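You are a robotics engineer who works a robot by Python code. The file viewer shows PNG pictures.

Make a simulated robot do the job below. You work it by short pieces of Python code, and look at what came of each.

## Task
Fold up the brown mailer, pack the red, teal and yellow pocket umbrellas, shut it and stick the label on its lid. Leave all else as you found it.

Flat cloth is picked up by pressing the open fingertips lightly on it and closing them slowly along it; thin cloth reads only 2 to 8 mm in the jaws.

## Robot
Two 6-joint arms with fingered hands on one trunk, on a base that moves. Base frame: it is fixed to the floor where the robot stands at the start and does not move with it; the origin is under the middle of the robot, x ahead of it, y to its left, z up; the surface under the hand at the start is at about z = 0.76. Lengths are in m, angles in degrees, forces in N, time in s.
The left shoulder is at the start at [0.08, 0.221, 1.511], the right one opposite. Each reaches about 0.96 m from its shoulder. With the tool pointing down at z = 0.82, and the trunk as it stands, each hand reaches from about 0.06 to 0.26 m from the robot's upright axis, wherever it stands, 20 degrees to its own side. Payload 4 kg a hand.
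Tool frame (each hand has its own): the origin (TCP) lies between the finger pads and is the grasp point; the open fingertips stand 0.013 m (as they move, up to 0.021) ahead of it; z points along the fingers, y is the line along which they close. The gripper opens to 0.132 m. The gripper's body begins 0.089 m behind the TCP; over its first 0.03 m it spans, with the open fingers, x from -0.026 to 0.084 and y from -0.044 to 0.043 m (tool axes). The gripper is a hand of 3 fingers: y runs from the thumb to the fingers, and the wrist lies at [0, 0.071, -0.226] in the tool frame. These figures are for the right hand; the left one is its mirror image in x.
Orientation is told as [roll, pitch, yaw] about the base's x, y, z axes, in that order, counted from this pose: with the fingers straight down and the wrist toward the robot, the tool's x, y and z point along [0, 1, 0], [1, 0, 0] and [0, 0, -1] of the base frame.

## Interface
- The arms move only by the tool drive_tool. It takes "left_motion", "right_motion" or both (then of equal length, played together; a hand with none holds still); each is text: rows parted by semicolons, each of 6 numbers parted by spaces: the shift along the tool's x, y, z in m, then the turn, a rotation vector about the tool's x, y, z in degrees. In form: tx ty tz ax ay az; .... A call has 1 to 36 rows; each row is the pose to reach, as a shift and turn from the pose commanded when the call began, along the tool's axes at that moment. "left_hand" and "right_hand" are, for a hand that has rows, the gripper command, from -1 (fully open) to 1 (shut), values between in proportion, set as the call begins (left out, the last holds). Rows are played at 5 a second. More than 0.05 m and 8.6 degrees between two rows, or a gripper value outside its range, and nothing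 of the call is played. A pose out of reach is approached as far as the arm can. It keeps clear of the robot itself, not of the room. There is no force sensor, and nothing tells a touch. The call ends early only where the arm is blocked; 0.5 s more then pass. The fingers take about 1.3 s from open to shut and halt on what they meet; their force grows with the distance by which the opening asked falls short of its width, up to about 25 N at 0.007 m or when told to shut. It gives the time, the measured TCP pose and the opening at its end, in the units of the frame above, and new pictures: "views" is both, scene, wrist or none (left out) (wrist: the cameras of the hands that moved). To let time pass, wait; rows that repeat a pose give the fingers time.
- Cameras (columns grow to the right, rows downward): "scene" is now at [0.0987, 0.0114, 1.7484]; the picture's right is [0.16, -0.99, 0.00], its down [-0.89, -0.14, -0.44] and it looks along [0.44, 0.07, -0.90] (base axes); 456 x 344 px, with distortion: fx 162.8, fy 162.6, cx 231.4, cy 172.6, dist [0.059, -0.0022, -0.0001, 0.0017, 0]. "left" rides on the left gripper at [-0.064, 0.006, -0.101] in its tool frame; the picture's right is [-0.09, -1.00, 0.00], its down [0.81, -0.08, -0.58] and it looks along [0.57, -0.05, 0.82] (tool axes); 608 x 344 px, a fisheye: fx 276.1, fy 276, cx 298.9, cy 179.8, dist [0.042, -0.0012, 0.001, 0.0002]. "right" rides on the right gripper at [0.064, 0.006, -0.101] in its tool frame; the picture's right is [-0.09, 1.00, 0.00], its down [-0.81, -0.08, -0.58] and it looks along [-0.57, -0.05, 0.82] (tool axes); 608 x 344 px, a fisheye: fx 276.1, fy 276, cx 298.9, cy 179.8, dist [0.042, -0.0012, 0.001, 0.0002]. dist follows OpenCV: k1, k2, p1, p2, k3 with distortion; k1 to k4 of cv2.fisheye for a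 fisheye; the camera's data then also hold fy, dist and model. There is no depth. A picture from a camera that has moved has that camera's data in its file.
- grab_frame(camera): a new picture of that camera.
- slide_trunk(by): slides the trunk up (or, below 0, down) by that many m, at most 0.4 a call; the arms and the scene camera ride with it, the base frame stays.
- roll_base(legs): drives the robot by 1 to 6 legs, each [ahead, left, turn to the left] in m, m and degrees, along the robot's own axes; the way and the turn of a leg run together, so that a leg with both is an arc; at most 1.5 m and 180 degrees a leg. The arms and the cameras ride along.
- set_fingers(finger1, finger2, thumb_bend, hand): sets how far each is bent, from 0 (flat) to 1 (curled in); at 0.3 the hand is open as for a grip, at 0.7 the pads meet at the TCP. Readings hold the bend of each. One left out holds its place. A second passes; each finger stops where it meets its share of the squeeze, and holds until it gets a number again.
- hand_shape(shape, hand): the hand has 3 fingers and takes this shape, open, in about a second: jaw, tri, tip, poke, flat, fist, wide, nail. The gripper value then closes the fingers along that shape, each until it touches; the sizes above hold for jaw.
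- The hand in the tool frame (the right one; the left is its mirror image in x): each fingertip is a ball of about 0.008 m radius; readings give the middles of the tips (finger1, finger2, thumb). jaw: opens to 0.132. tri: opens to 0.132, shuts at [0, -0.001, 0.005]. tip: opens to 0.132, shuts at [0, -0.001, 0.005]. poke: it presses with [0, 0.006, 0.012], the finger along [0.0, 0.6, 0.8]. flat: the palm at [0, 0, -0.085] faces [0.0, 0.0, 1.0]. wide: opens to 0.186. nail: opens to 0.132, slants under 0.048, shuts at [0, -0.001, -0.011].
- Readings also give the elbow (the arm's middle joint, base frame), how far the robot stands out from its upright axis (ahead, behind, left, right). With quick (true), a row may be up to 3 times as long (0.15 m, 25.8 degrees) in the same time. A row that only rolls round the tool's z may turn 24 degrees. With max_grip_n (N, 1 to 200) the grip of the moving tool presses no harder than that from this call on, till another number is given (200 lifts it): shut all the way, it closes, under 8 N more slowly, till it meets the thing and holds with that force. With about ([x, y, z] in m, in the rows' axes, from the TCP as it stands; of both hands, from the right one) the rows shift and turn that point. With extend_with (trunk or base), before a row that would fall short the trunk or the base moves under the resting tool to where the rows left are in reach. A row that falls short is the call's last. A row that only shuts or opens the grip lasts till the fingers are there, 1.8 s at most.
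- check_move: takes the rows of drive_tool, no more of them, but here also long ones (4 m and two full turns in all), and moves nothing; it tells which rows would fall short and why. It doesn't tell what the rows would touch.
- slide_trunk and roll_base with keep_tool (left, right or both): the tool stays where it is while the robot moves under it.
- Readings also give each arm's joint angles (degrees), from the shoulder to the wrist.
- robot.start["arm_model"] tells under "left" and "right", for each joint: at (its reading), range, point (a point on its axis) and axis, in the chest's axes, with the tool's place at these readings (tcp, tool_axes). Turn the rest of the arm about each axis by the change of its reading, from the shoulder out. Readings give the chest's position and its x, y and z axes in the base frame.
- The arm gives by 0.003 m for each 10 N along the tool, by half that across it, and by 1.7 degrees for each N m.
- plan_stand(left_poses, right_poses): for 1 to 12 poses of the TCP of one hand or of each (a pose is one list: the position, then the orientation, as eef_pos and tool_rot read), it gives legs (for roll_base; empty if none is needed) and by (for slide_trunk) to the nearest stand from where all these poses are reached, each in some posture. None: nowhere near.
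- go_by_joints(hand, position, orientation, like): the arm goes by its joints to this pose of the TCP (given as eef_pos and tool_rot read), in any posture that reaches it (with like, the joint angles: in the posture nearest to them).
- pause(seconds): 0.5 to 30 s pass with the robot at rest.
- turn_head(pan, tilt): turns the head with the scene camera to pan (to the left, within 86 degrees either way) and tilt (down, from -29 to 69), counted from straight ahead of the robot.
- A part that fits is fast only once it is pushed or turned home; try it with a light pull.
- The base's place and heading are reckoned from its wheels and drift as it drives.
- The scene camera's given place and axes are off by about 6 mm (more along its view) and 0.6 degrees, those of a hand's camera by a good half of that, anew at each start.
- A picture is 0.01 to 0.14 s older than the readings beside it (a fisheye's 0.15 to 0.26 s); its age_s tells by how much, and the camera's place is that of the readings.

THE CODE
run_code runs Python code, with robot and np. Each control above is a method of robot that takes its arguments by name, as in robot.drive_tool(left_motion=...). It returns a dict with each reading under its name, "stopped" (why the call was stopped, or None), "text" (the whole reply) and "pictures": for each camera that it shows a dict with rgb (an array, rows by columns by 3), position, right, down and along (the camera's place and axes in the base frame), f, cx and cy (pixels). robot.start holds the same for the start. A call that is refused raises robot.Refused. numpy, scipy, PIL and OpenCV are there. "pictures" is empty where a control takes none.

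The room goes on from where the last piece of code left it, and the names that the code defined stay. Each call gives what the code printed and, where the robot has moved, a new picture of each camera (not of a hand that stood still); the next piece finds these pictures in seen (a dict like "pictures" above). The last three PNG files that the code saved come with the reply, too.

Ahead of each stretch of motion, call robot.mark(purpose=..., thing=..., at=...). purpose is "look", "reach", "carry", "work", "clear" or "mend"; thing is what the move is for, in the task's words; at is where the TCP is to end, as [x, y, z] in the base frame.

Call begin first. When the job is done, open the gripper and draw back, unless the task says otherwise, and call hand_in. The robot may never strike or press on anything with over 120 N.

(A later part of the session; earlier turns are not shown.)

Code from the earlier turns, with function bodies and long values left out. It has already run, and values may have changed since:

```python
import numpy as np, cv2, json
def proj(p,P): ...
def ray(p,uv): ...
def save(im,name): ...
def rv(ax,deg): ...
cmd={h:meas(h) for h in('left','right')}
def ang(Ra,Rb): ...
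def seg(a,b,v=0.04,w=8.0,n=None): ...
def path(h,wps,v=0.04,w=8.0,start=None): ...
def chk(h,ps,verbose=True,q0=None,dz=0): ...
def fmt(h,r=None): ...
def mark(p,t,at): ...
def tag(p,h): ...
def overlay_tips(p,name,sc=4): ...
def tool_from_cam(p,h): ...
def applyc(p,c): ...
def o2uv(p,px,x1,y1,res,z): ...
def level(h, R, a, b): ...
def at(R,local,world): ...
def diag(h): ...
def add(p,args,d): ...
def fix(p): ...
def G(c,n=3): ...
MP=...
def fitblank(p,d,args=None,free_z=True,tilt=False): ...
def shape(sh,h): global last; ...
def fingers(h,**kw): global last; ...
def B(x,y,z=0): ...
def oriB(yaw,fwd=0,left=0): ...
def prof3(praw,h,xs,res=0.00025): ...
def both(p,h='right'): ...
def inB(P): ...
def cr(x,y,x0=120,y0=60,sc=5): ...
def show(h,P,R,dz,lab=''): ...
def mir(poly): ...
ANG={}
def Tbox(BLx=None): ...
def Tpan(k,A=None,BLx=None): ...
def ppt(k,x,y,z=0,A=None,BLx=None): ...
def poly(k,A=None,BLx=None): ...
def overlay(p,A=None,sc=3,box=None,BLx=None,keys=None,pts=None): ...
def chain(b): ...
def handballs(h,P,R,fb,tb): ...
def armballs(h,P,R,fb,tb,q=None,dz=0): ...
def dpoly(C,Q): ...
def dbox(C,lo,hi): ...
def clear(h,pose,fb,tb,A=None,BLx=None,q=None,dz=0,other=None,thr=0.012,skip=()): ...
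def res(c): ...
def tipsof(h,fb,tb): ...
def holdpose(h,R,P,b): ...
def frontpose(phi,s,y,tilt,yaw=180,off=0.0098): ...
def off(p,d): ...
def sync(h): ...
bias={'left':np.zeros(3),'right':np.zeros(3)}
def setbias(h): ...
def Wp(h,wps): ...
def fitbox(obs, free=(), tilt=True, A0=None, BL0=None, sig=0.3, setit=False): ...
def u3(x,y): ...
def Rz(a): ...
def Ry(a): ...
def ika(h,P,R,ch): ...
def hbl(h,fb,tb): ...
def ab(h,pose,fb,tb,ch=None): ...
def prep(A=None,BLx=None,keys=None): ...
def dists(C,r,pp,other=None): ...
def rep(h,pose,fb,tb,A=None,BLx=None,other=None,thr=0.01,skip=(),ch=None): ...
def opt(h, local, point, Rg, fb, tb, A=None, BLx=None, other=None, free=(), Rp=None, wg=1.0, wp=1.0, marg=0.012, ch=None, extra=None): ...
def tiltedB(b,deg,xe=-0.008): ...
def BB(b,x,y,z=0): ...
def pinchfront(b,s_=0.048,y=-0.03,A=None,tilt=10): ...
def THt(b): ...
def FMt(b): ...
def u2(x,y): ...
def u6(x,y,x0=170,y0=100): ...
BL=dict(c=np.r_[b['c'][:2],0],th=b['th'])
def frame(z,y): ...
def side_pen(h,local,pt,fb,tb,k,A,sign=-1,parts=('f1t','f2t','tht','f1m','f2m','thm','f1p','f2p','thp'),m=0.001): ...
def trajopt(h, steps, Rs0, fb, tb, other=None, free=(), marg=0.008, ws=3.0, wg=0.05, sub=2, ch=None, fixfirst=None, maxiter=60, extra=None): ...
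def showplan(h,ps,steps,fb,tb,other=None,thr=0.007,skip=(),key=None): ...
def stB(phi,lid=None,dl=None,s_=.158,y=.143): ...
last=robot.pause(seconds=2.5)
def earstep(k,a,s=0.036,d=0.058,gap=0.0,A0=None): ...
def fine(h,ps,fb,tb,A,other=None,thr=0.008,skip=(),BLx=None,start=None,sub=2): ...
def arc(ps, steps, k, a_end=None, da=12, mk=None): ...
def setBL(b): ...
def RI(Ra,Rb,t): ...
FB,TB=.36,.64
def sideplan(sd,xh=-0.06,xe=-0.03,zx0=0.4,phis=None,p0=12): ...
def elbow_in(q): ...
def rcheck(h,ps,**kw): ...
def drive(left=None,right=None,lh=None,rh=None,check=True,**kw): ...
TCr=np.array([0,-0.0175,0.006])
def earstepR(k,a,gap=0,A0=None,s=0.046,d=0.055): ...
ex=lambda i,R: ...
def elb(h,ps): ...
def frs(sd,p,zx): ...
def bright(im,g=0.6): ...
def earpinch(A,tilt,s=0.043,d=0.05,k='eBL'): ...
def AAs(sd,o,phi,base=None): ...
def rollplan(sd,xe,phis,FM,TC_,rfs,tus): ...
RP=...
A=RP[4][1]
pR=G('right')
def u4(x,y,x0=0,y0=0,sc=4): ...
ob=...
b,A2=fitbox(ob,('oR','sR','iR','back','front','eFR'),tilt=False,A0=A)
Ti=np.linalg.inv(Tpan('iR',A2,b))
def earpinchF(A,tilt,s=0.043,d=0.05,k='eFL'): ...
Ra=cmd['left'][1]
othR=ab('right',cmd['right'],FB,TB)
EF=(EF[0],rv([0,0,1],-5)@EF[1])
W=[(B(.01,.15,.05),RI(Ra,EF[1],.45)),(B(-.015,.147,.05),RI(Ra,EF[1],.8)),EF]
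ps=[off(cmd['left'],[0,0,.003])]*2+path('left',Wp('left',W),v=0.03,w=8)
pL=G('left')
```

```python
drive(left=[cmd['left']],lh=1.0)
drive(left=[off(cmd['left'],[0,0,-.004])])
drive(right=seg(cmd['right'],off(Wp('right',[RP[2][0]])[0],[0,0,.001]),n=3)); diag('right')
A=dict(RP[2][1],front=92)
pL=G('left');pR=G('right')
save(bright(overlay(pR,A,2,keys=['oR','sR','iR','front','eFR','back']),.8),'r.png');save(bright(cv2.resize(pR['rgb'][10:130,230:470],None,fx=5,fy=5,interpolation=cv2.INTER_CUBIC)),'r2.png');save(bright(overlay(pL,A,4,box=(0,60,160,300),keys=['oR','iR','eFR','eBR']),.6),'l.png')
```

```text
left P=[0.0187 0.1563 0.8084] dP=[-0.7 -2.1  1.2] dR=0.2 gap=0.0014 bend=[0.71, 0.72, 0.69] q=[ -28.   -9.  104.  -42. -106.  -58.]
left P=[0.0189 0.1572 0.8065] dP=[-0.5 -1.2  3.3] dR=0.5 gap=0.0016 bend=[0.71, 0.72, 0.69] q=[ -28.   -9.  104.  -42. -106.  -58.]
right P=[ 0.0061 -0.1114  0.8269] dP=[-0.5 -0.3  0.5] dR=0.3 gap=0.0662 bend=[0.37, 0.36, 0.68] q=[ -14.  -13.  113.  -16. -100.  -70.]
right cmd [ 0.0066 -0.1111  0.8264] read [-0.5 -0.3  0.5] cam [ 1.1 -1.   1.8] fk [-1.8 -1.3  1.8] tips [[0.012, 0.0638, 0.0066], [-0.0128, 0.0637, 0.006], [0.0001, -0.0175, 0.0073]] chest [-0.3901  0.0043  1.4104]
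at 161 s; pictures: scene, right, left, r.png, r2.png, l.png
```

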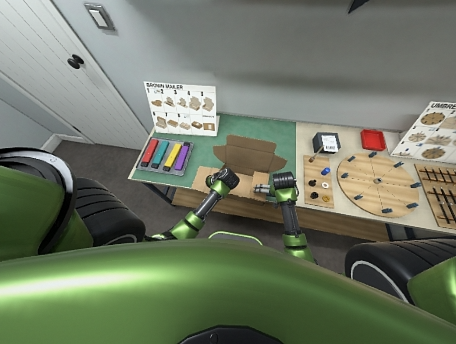

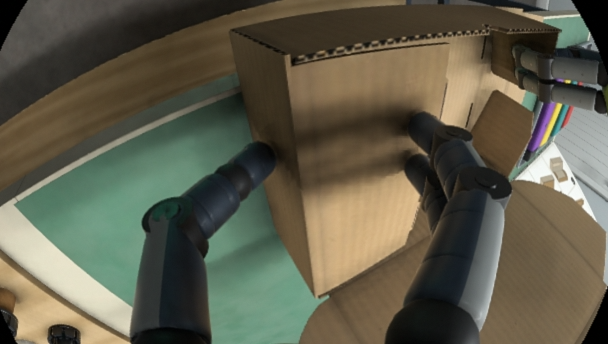

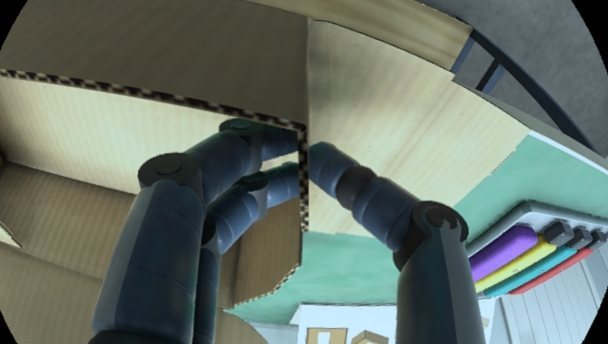

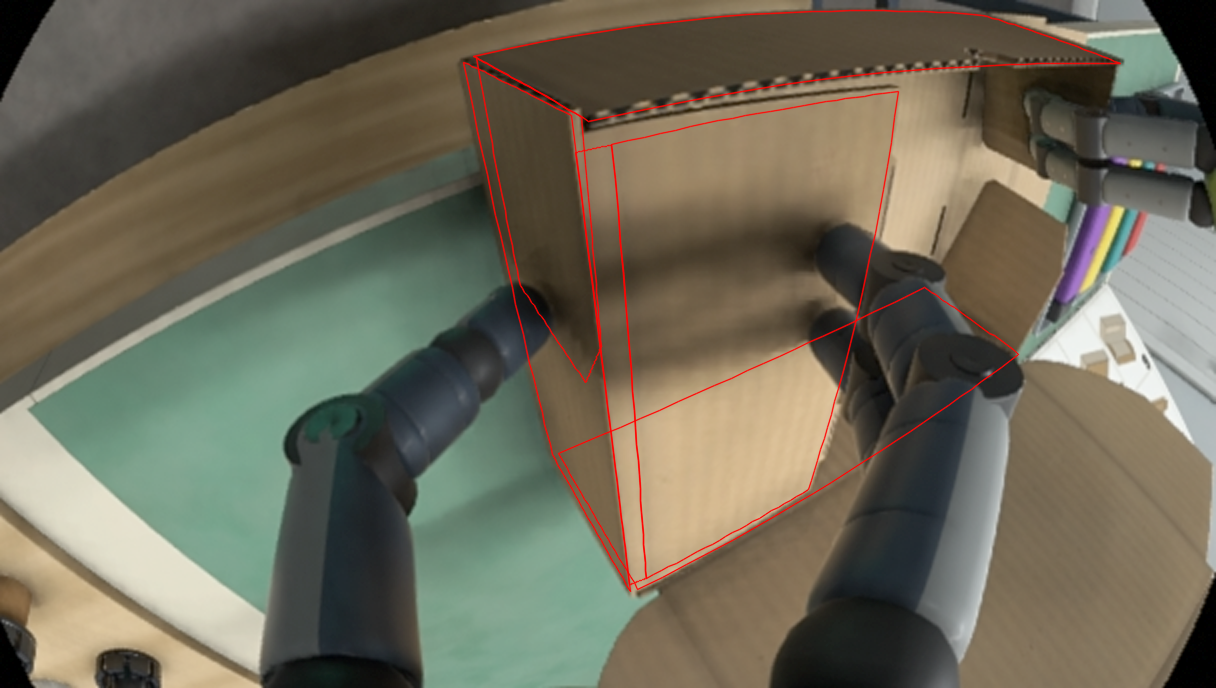

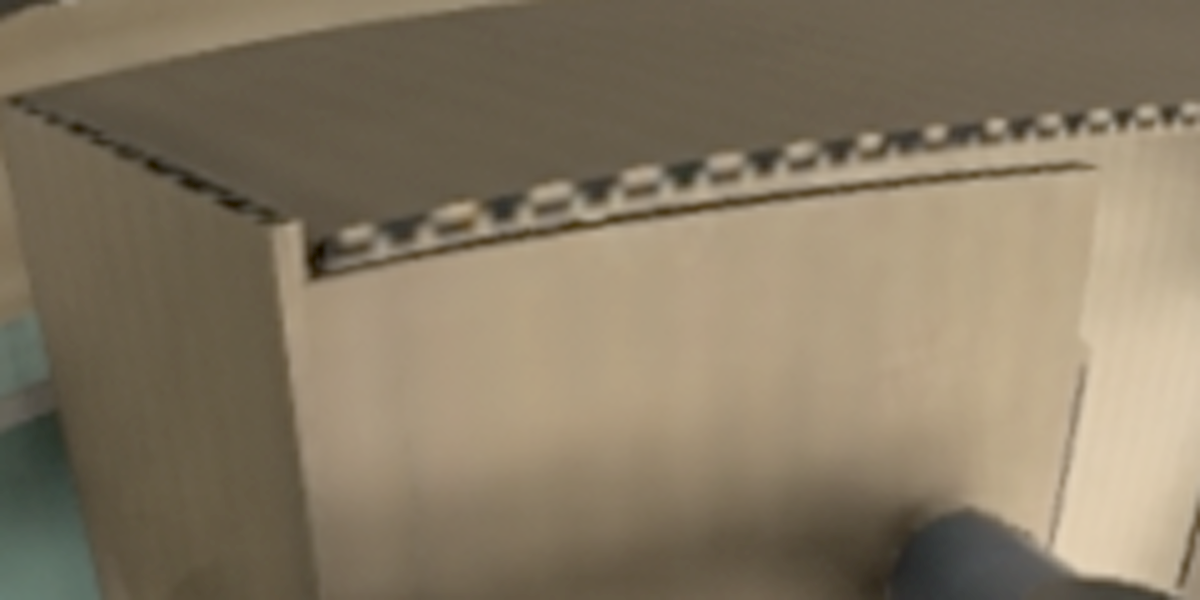

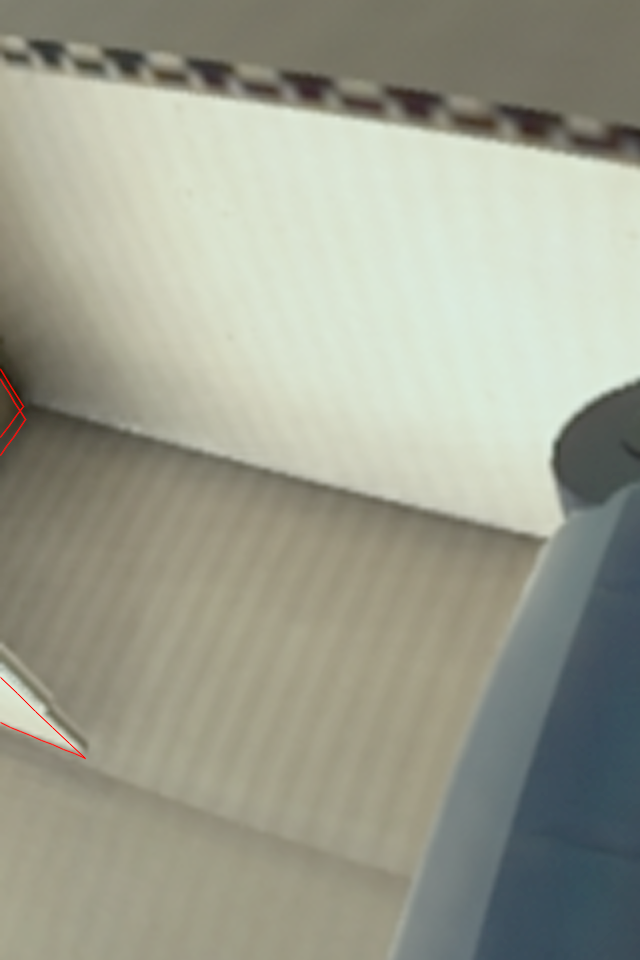

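```python
bias['right']=np.array([.0012,-.0008,.0015])
mark('work','roll the right inner wall over',RP[4][0][0])
drive(right=path('right',Wp('right',[s_[0] for s_ in RP[3:5]]),v=0.008)); diag('right')
A=dict(RP[4][1],front=92,back=87)
pL=G('left');pR=G('right')
save(bright(overlay(pR,A,2,keys=['oR','sR','iR','front','eFR','back']),.8),'r.png')
```

```text
right P=[ 0.0088 -0.1091  0.8142] dP=[ 1.2 -0.4  1.8] dR=0.2 gap=0.0649 bend=[0.37, 0.36, 0.68] q=[ -19.  -11.  110.  -22. -102.  -67.]
right cmd [ 0.0076 -0.1086  0.8124] read [ 1.2 -0.4  1.8] cam [ 2.6 -0.1  3.8] fk [-2.2 -1.5  2.6] tips [[0.0121, 0.062, 0.0058], [-0.0128, 0.0637, 0.006], [0.0001, -0.0175, 0.0073]] chest [-0.3904  0.004   1.4104]
at 162 s; pictures: scene, right, r.png
```

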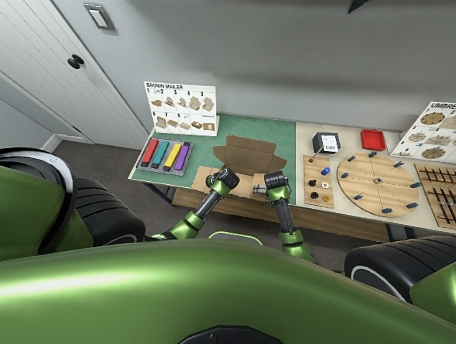

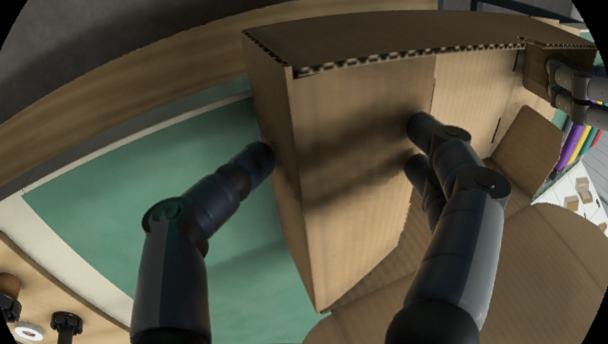

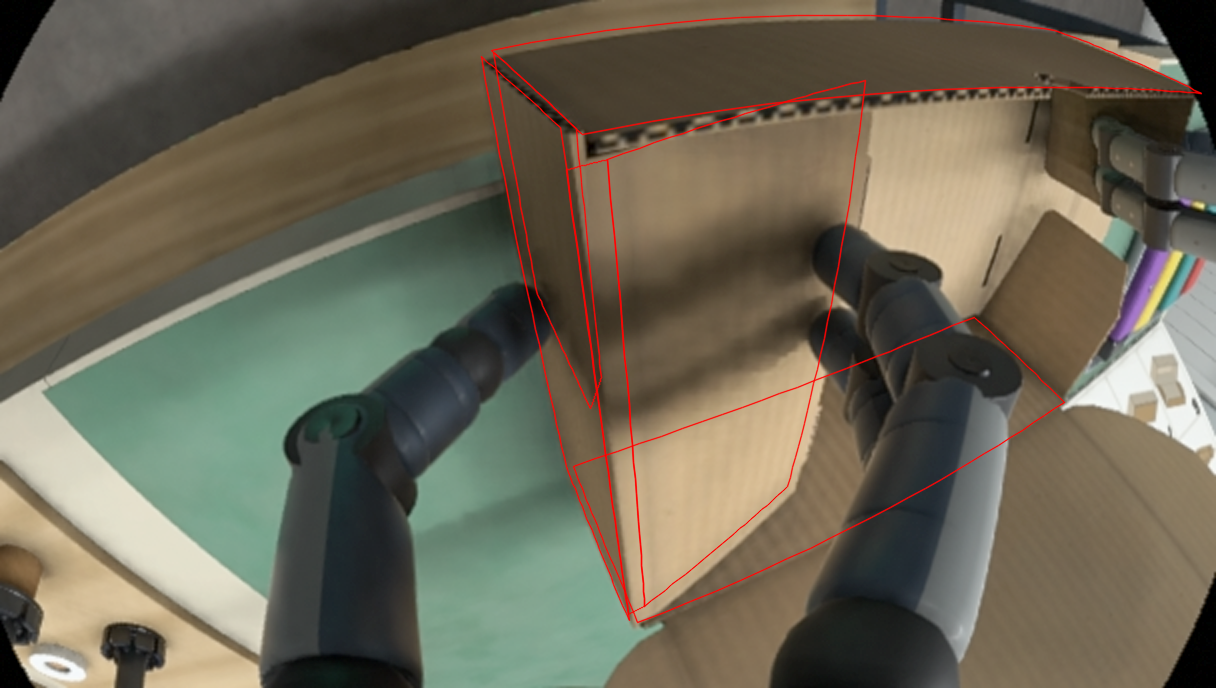

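```python
bias['right']=np.array([.0015,-.0005,.002])
drive(right=path('right',Wp('right',[RP[5][0]]),v=0.008))
fingers('right',finger1=.55,finger2=.55); diag('right')
A=dict(AAs('R',90,146),front=92,back=87)
pL=G('left');pR=G('right')
save(bright(overlay(pR,A,2,keys=['oR','sR','iR','front','eFR','back']),.8),'r.png')
```

```text
right P=[ 0.0077 -0.1097  0.8013] dP=[ 0.4 -0.6  0.9] dR=0.4 gap=0.0656 bend=[0.37, 0.36, 0.68] q=[-18. -12. 108. -21. -99. -66.]
right P=[ 0.008  -0.1096  0.8005] dP=[ 0.7 -0.4  0.1] dR=0.5 gap=0.0471 bend=[0.48, 0.54, 0.68] q=[-18. -12. 108. -21. -99. -66.] [[0.0125, 0.0438, 0.0076], [-0.0124, 0.0316, 0.0079], [0.0001, -0.0175, 0.0073]] None
right cmd [ 0.0073 -0.1091  0.8004] read [ 0.7 -0.4  0.1] cam [1.9 1.  1.8] fk [-1.9 -0.8  0.9] tips [[0.0125, 0.0438, 0.0076], [-0.0124, 0.0316, 0.0079], [0.0001, -0.0175, 0.0073]] chest [-0.3901  0.0046  1.4104]
at 164 s; pictures: scene, right, r.png
```

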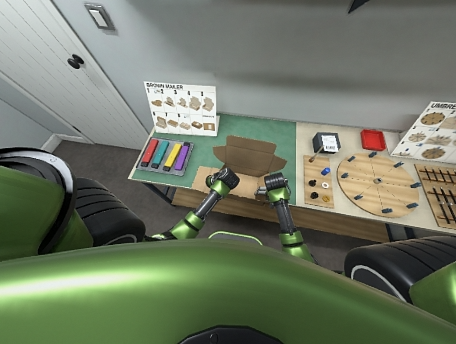

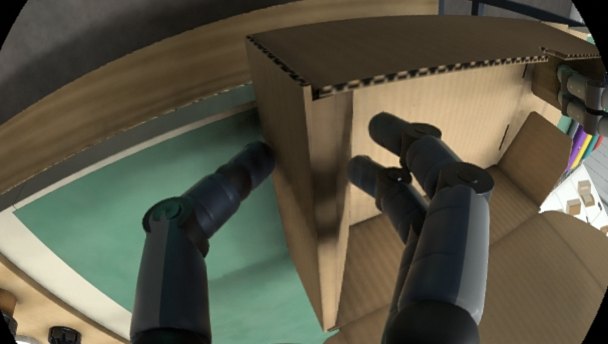

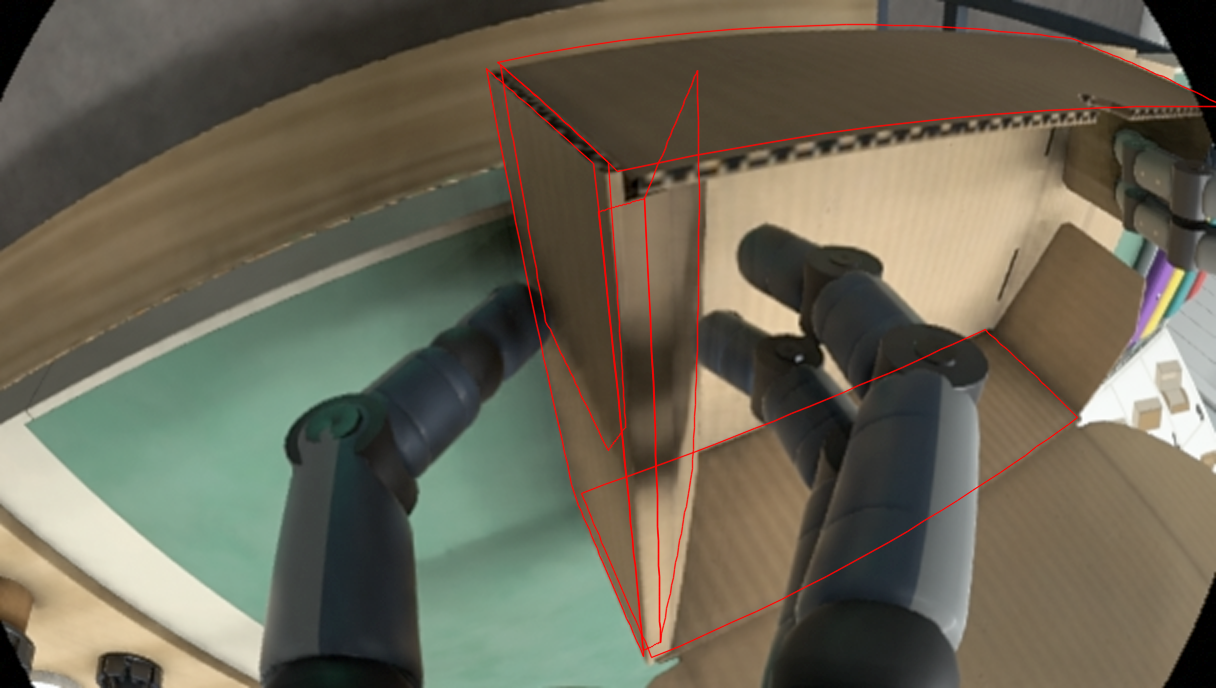

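```python
pB_=at(frs('R',87,0.25),TCr,B(-.028,-.131-.0125,.026))
A=dict(AAs('R',90,153),front=92,back=87); othL=ab('left',cmd['left'],.7,.7)
print(rep('right',pB_,.54,.66,A,None,othL,0.015), inB(pB_[0]))
ps=path('right',Wp('right',[pB_]),v=0.01,w=6); chk('right',ps)
mark('work','press the right inner wall out against the ears',pB_[0])
drive(right=ps); diag('right')
pR=G('right'); save(bright(overlay(pR,A,2,keys=['oR','sR','iR','front','eFR','back']),.8),'r.png')
```

```text
arm:wrist=17 eFR:tht=5 iR:f1t=-1 iR:f2t=1 oR:tht=2 q=[-31, -10, 103, -38, -105, -55] [-0.02945521 -0.12632862  0.03272876]
right 4 rows; ik err 0.0000 min [ -32.  -11.  103.  -38. -105.  -63.] max [ -22.  -10.  107.  -26. -100.  -54.] end [ -32.  -10.  103.  -38. -105.  -54.] maxstep 4.0
right P=[ 0.0098 -0.1076  0.7947] dP=[1.3 1.6 1.5] dR=0.2 gap=0.0464 bend=[0.48, 0.59, 0.69] q=[ -32.  -10.  103.  -38. -105.  -54.]
right cmd [ 0.0086 -0.1092  0.7932] read [1.3 1.6 1.5] cam [2.1 0.1 2.3] fk [-1.8 -0.7  1.7] tips [[0.0125, 0.0438, 0.0076], [-0.0117, 0.026, 0.0062], [0.0001, -0.0175, 0.0073]] chest [-0.3903  0.0046  1.4104]
at 166 s; pictures: scene, right, r.png
```

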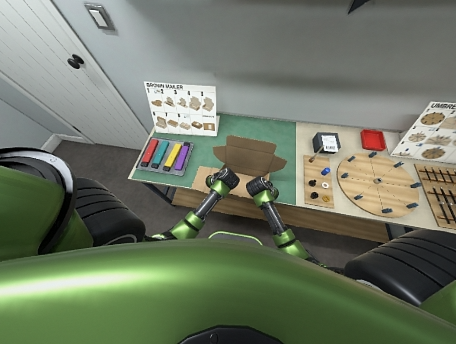

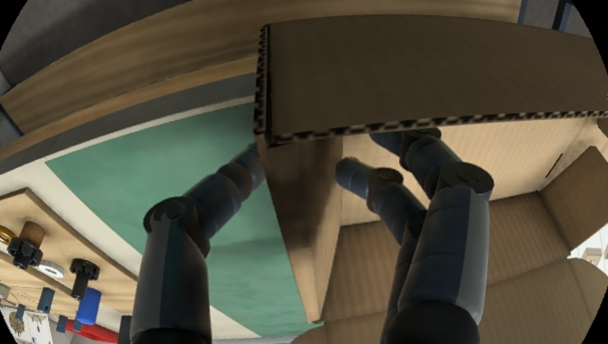

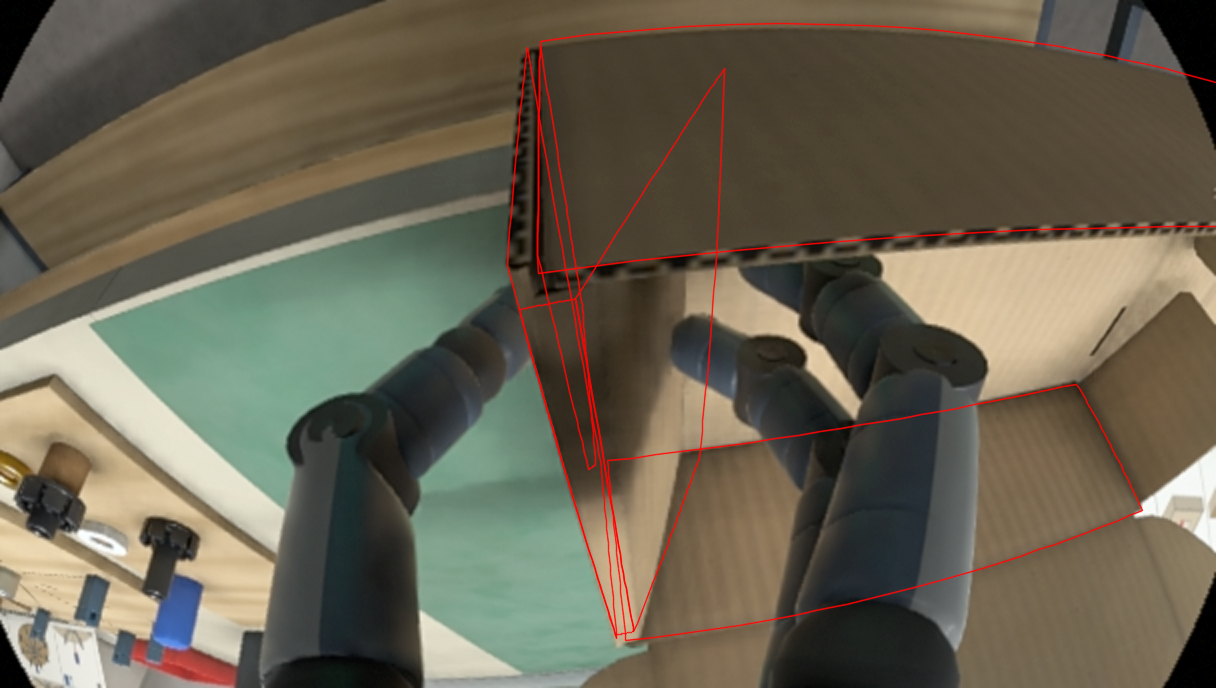

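```python
d=rv([0,0,1],BL['th'])@np.array([0,-0.0018,0.0])
drive(right=[off(cmd['right'],d)],rh=1.0); diag('right')
print({k:v for k,v in last.items() if k not in('text','pictures') and not k.startswith(('left_','right_','chest','robot','stands','head','trunk'))})
A=dict(AAs('R',90,180),front=92,back=87,sR=90,iR=90)
pR=G('right'); pS=G('scene'); save(bright(overlay(pR,A,2,keys=['oR','sR','iR','front','back']),.8),'r.png'); save(bright(cv2.resize(pR['rgb'][100:344,220:400],None,fx=4,fy=4,interpolation=cv2.INTER_CUBIC)),'r2.png')
```

```text
right P=[ 0.0099 -0.1115  0.794 ] dP=[ 1.4 -0.5  0.8] dR=0.1 gap=0.0231 bend=[0.53, 0.58, 0.7] q=[ -31.  -10.  104.  -38. -104.  -54.]
right cmd [ 0.0085 -0.111   0.7932] read [ 1.4 -0.5  0.8] cam [2.2 0.1 2.2] fk [-1.7 -1.3  1.7] tips [[0.0124, 0.037, 0.0049], [-0.0119, 0.0275, 0.0054], [0.0001, -0.0107, 0.0054]] chest [-0.3901  0.0043  1.4103]
{'stopped': None, 'time': 166.5, "right joints allow a turn about the tool's z of": [20.0, -110.0]}
at 166 s; pictures: scene, right, r.png, r2.png
```

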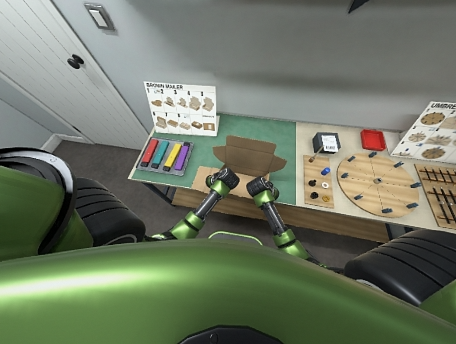

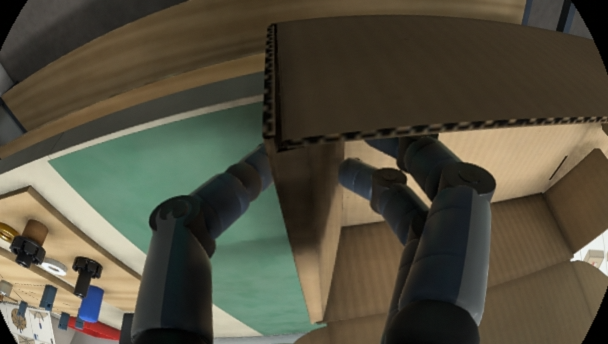

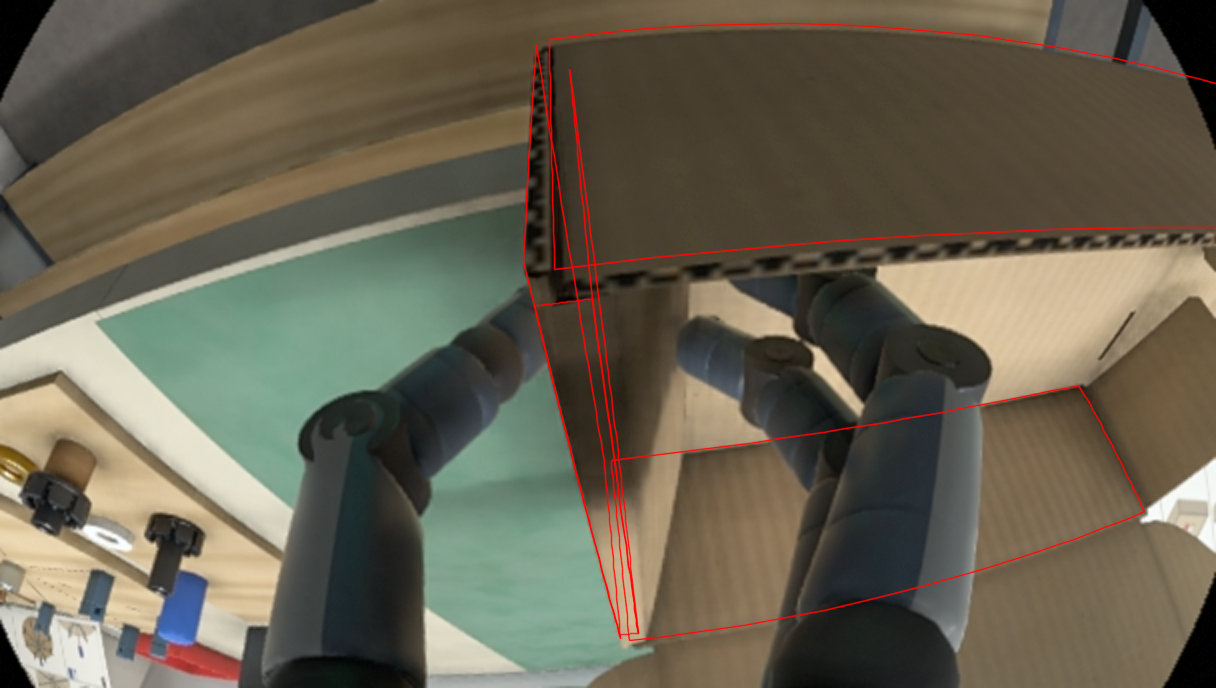

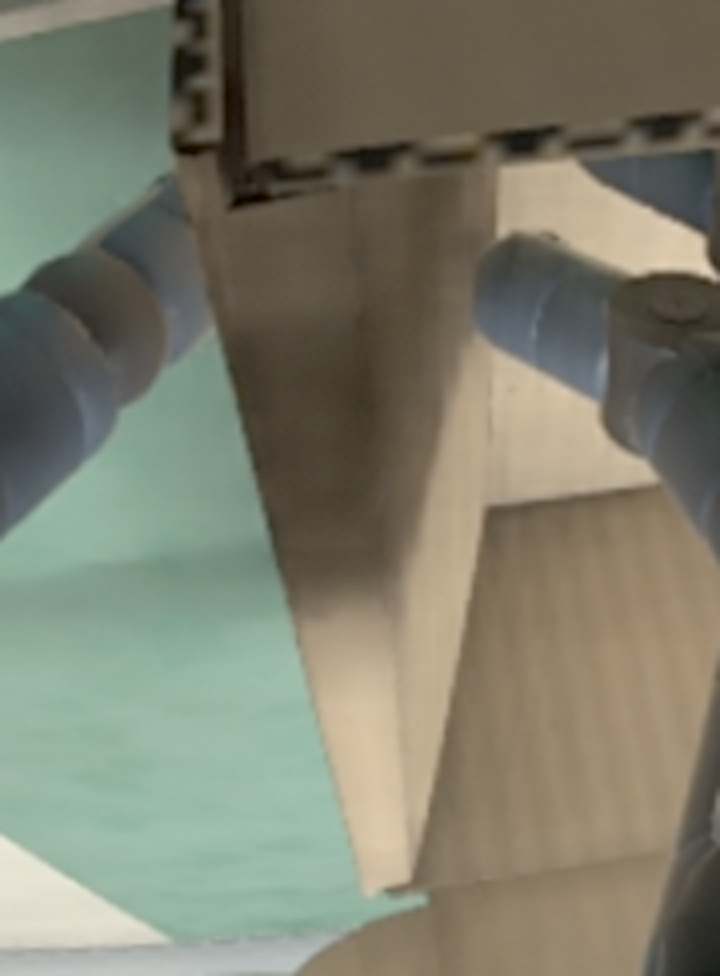

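```python
last=robot.pause(seconds=1.0); print(fmt('right'),last['right_fingertips'])
print({k:v for k,v in last.items() if k not in('text','pictures') and not k.startswith(('left_','right_','chest','robot','stands','head','trunk'))})
pR=G('right'); save(bright(overlay(pR,A,2,keys=['oR','sR','iR','front','back']),.8),'r.png')
```

```text
right P=[ 0.0092 -0.1132  0.794 ] dP=[ 0.7 -2.2  0.8] dR=0.3 gap=0.0205 bend=[0.58, 0.59, 0.7] q=[ -31.  -10.  104.  -38. -104.  -54.] [[0.0124, 0.0279, 0.0057], [-0.0119, 0.0266, 0.0047], [0.0, -0.0096, 0.0039]]
{'stopped': None, 'time': 167.5}
at 168 s; pictures: scene, r.png
```

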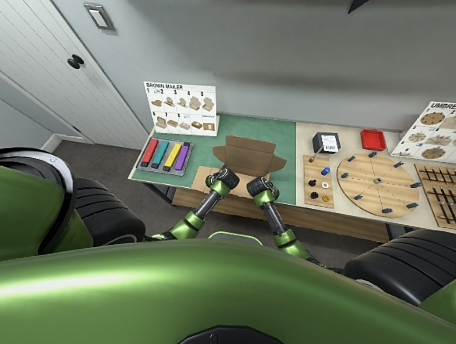

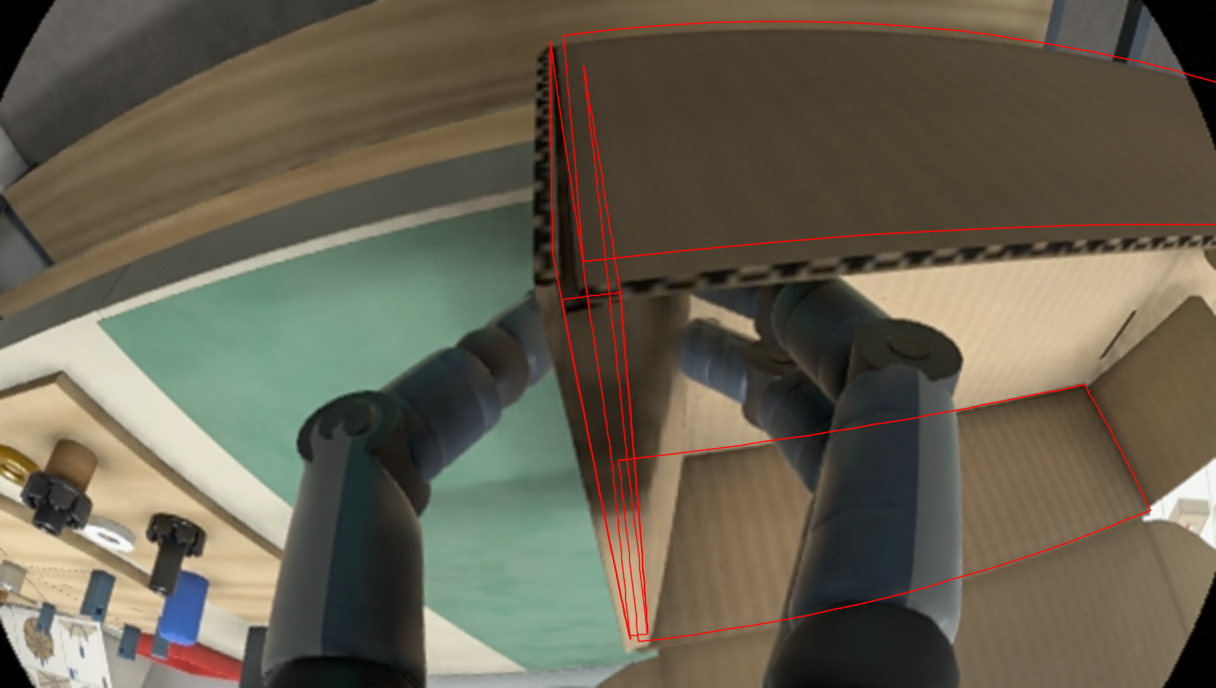

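```python
save(bright(cv2.resize(pR['rgb'][120:344,255:375],None,fx=5,fy=5,interpolation=cv2.INTER_CUBIC),.7),'r2.png')
def onx(p,uv,x):
    o=inB(p['position']); d=inB(p['position']+ray(p,np.array(uv,float)))-o; return (o+d*(x-o[0])/d[0]).round(4)
print('inner bottom rear',onx(pR,u2(682,456),0.082),'spine rear in',onx(pR,u2(650,646),0.082),'outer top rear',onx(pR,u2(626,652),0.085))
print('outer top front',onx(pR,u2(536,285),-0.085),'outer bottom front',onx(pR,u2(548,46),-0.085))
print('cam',inB(pR['position']).round(4))
pL=G('left'); save(bright(cv2.resize(pL['rgb'][60:300,0:120],None,fx=4,fy=4,interpolation=cv2.INTER_CUBIC),.6),'l.png')
```

```text
inner bottom rear [[0.082  0.0747 0.3234]] spine rear in [[0.082  0.0747 0.3234]] outer top rear [[0.085  0.0777 0.3264]]
outer top front [[-0.085  -0.0923  0.1564]] outer bottom front [[-0.085  -0.0923  0.1564]]
cam [-0.1191 -0.1264  0.1223]
at 168 s; pictures: r2.png, l.png
```

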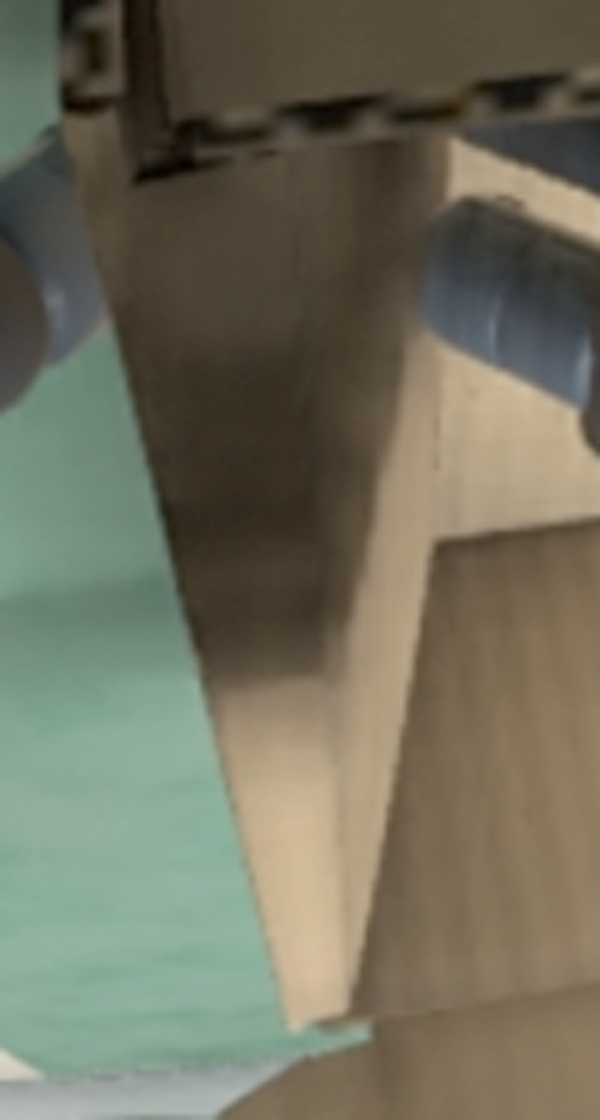

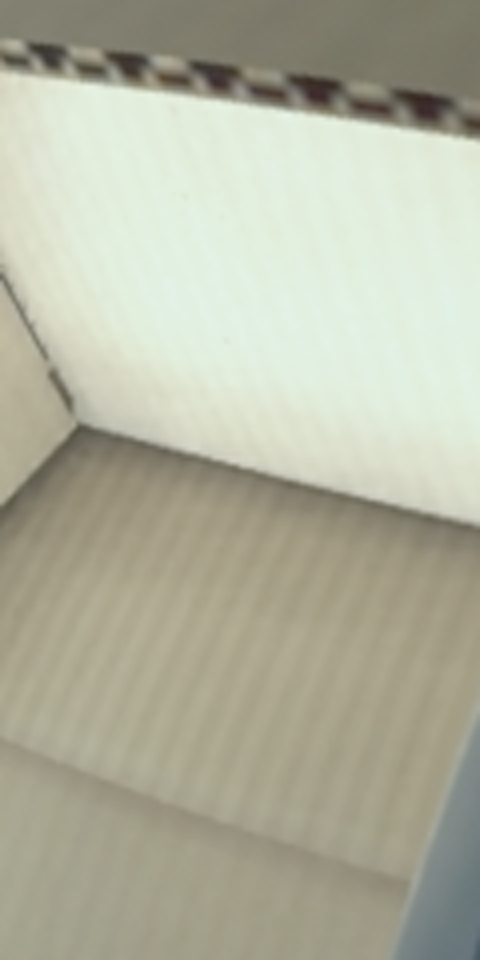

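```python
def onx(p,uv,x):
    o=inB(p['position']); d=inB(p['position']+np.ravel(ray(p,np.array(uv,float))))-o; return (o+d*(x-o[0])/d[0]).round(4)
print('inner bottom rear',onx(pR,u4(436,543,255,120,5),0.082),'spine rear in',onx(pR,u4(345,1018,255,120,5),0.082),'outer top rear',onx(pR,u4(290,1028,255,120,5),0.085))
print('outer top front',onx(pR,u4(62,110,255,120,5),-0.085),'outer bottom front',onx(pR,u2(548,46),-0.085), 'crease2 front',onx(pR,u4(290,152,255,120,5),-0.082),'spine start front',onx(pR,u4(135,182,255,120,5),-0.082))
print('L inner bottom rear',onx(pL,u4(78,425,0,60),0.082))
```

```text
inner bottom rear [ 0.082  -0.1004  0.0046] spine rear in [ 0.082  -0.1249  0.0812] outer top rear [ 0.085  -0.1328  0.0812]
outer top front [-0.085  -0.1328  0.0816] outer bottom front [-0.085  -0.1314  0.0038] crease2 front [-0.082  -0.1242  0.0823] spine start front [-0.082  -0.1304  0.0829]
L inner bottom rear [ 0.082  -0.1054  0.0024]
at 168 s; pictures: none, as the robot has not moved
```

```python
P0,Ra=cmd['right']; piv=np.array([0,-0.0016,0.004]); Pv=P0+Ra@piv; ax=rv([0,0,1],BL['th'])@np.array([1.,0,0])
ps=[at(rv(ax,a)@Ra,piv,Pv+[0,0,-.001]) for a in(3,6,9,12,15,15,15)]
print(ps[-1][1][:,2].round(2),ps[-1][1][:,1].round(2))
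drive(right=ps); diag('right')
print({k:v for k,v in last.items() if k not in('text','pictures') and not k.startswith(('left_','right_','chest','robot','stands','head','trunk'))})
pR=G('right'); save(bright(overlay(pR,A,2,keys=['oR','sR','iR','front','back']),.8),'r.png')
pL=G('left'); save(bright(cv2.resize(pL['rgb'][60:300,0:120],None,fx=3,fy=3,interpolation=cv2.INTER_CUBIC),.6),'l.png')
```

```text
[ 0.26  0.28 -0.92] [0.07 0.95 0.31]
right P=[ 0.009  -0.1141  0.7925] dP=[ 0.6 -2.1  0. ] dR=0.6 gap=0.0174 bend=[0.61, 0.6, 0.74] q=[-22. -15. 109. -26. -94. -58.]
right cmd [ 0.0084 -0.1121  0.7925] read [ 0.6 -2.1  0. ] cam [ 1.4 -1.7  1.1] fk [-2.3 -2.6  0.9] tips [[0.0116, 0.0229, 0.0042], [-0.0116, 0.0237, 0.0048], [0.0004, -0.0031, 0.0014]] chest [-0.39    0.004   1.4104]
{'stopped': None, 'time': 169.2, "right joints allow a turn about the tool's z of": [60.0, -90.0]}
at 169 s; pictures: scene, right, r.png, l.png
```

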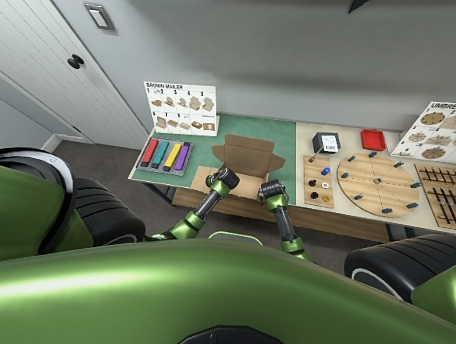

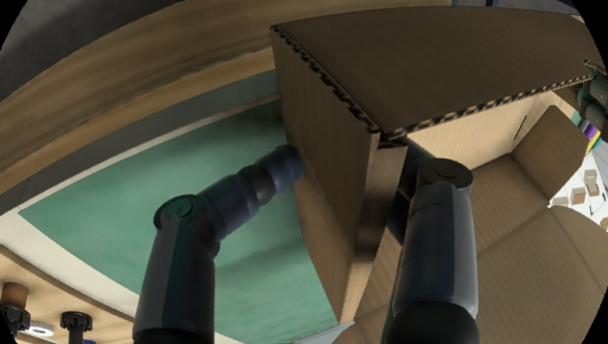

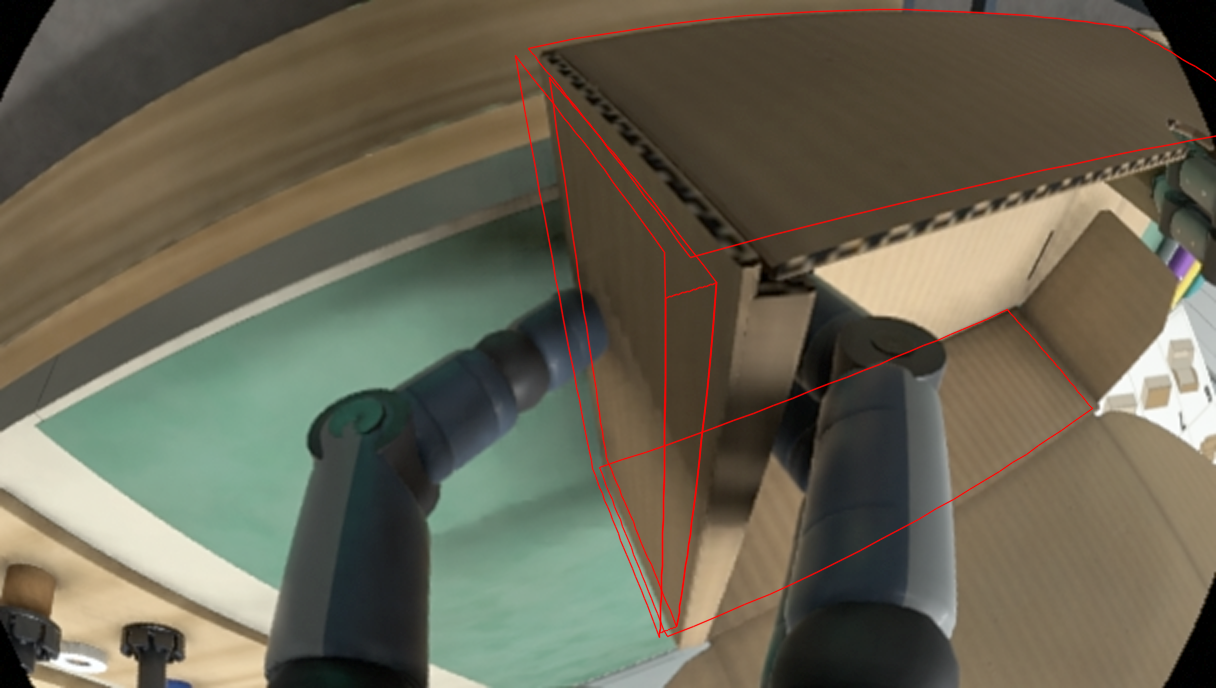

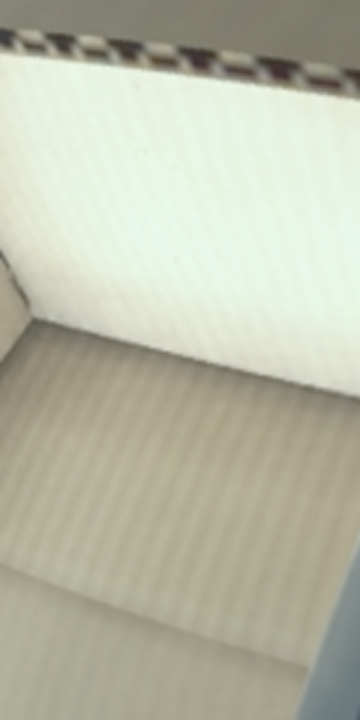

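```python
def extra_(r=None):
    r=r or last; print({k:v for k,v in r.items() if k not in('text','pictures') and not k.startswith(('left_','right_','chest','robot','stands','head','trunk','right j','left j'))})
P0,Ra=cmd['right']; piv=np.array([0,0.010,0.003]); Pv=P0+Ra@piv; print(inB(Pv))
goal=B(inB(Pv)[0],-.1278,inB(Pv)[2]-.008)
ps=[at(rv(ax,-17*t)@Ra,piv,Pv+(goal-Pv)*t) for t in np.linspace(0,1,6)[1:]]
mark('work','press the right inner wall down so that its tabs click',ps[-1][0])
drive(right=ps); diag('right'); extra_()
pR=G('right'); save(bright(overlay(pR,A,2,keys=['oR','sR','iR','front','back']),.8),'r.png')
pL=G('left'); save(bright(cv2.resize(pL['rgb'][100:260,0:80],None,fx=5,fy=5,interpolation=cv2.INTER_CUBIC),.7),'l.png')
```

```text
[-0.03025952 -0.1183994   0.03027703]
right P=[ 0.009  -0.1188  0.7903] dP=[1.2 2.3 2.8] dR=0.7 gap=0.0160 bend=[0.61, 0.62, 0.71] q=[ -31.  -10.  103.  -39. -104.  -55.]
right cmd [ 0.0077 -0.1211  0.7875] read [1.2 2.3 2.8] cam [2.7 3.2 4.9] fk [-1.1  1.8  3.4] tips [[0.013, 0.0224, 0.0026], [-0.0124, 0.0221, 0.0022], [0.0009, -0.0032, 0.0024]] chest [-0.39    0.005   1.4101]
{'stopped': None, 'time': 170.7}
at 171 s; pictures: scene, right, r.png, l.png
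```

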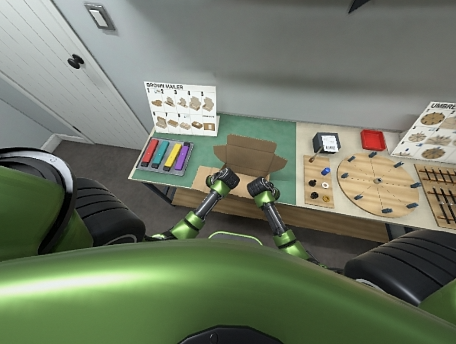

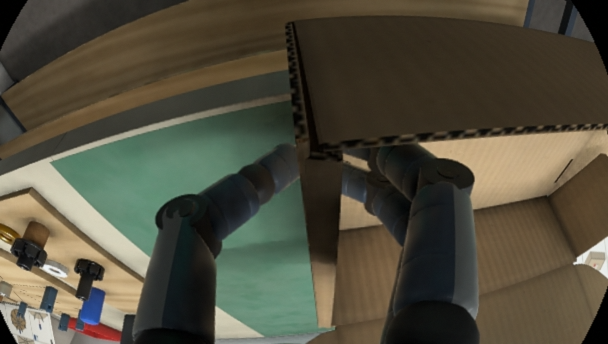

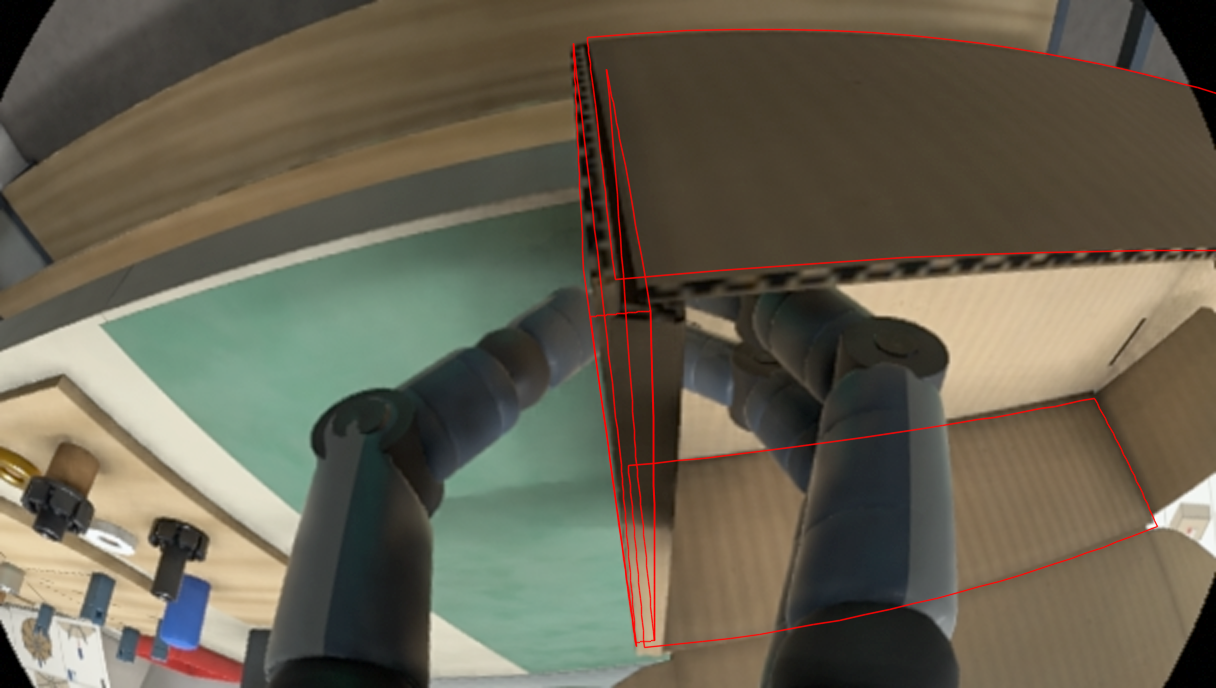

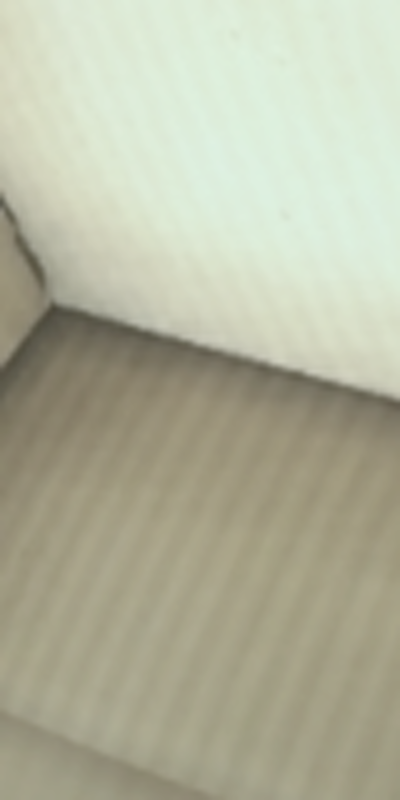

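```python
pR=G('right',5);pL=G('left',5)
save(bright(cv2.resize(pR['rgb'][130:344,280:360],None,fx=5,fy=5,interpolation=cv2.INTER_CUBIC),.6),'r2.png')
im=bright(cv2.resize(pL['rgb'][125:185,0:50],None,fx=14,fy=14,interpolation=cv2.INTER_CUBIC),.8)
im2=im.copy()
for x,y in[(.028,-.1244),(.062,-.1244),(.082,-.1233),(.082,-.115),(.082,-.105),(.062,-.115),(.028,-.115)]:
    uv=(proj(pL,B(x,y,0))-[0,125]+.5)*14-.5; cv2.circle(im2,tuple(np.ravel(uv).round().astype(int)),4,(255,0,0),-1); print(x,y,np.ravel(uv).round())
save(np.concatenate([im,im2],1),'l.png')
```

```text
0.028 -0.1244 [-206.  -57.]
0.062 -0.1244 [  5. 321.]
0.082 -0.1233 [133. 520.]
0.082 -0.115 [207. 542.]
0.082 -0.105 [300. 568.]
0.062 -0.115 [ 89. 344.]
0.028 -0.115 [-120.  -38.]
at 171 s; pictures: r2.png, l.png
```

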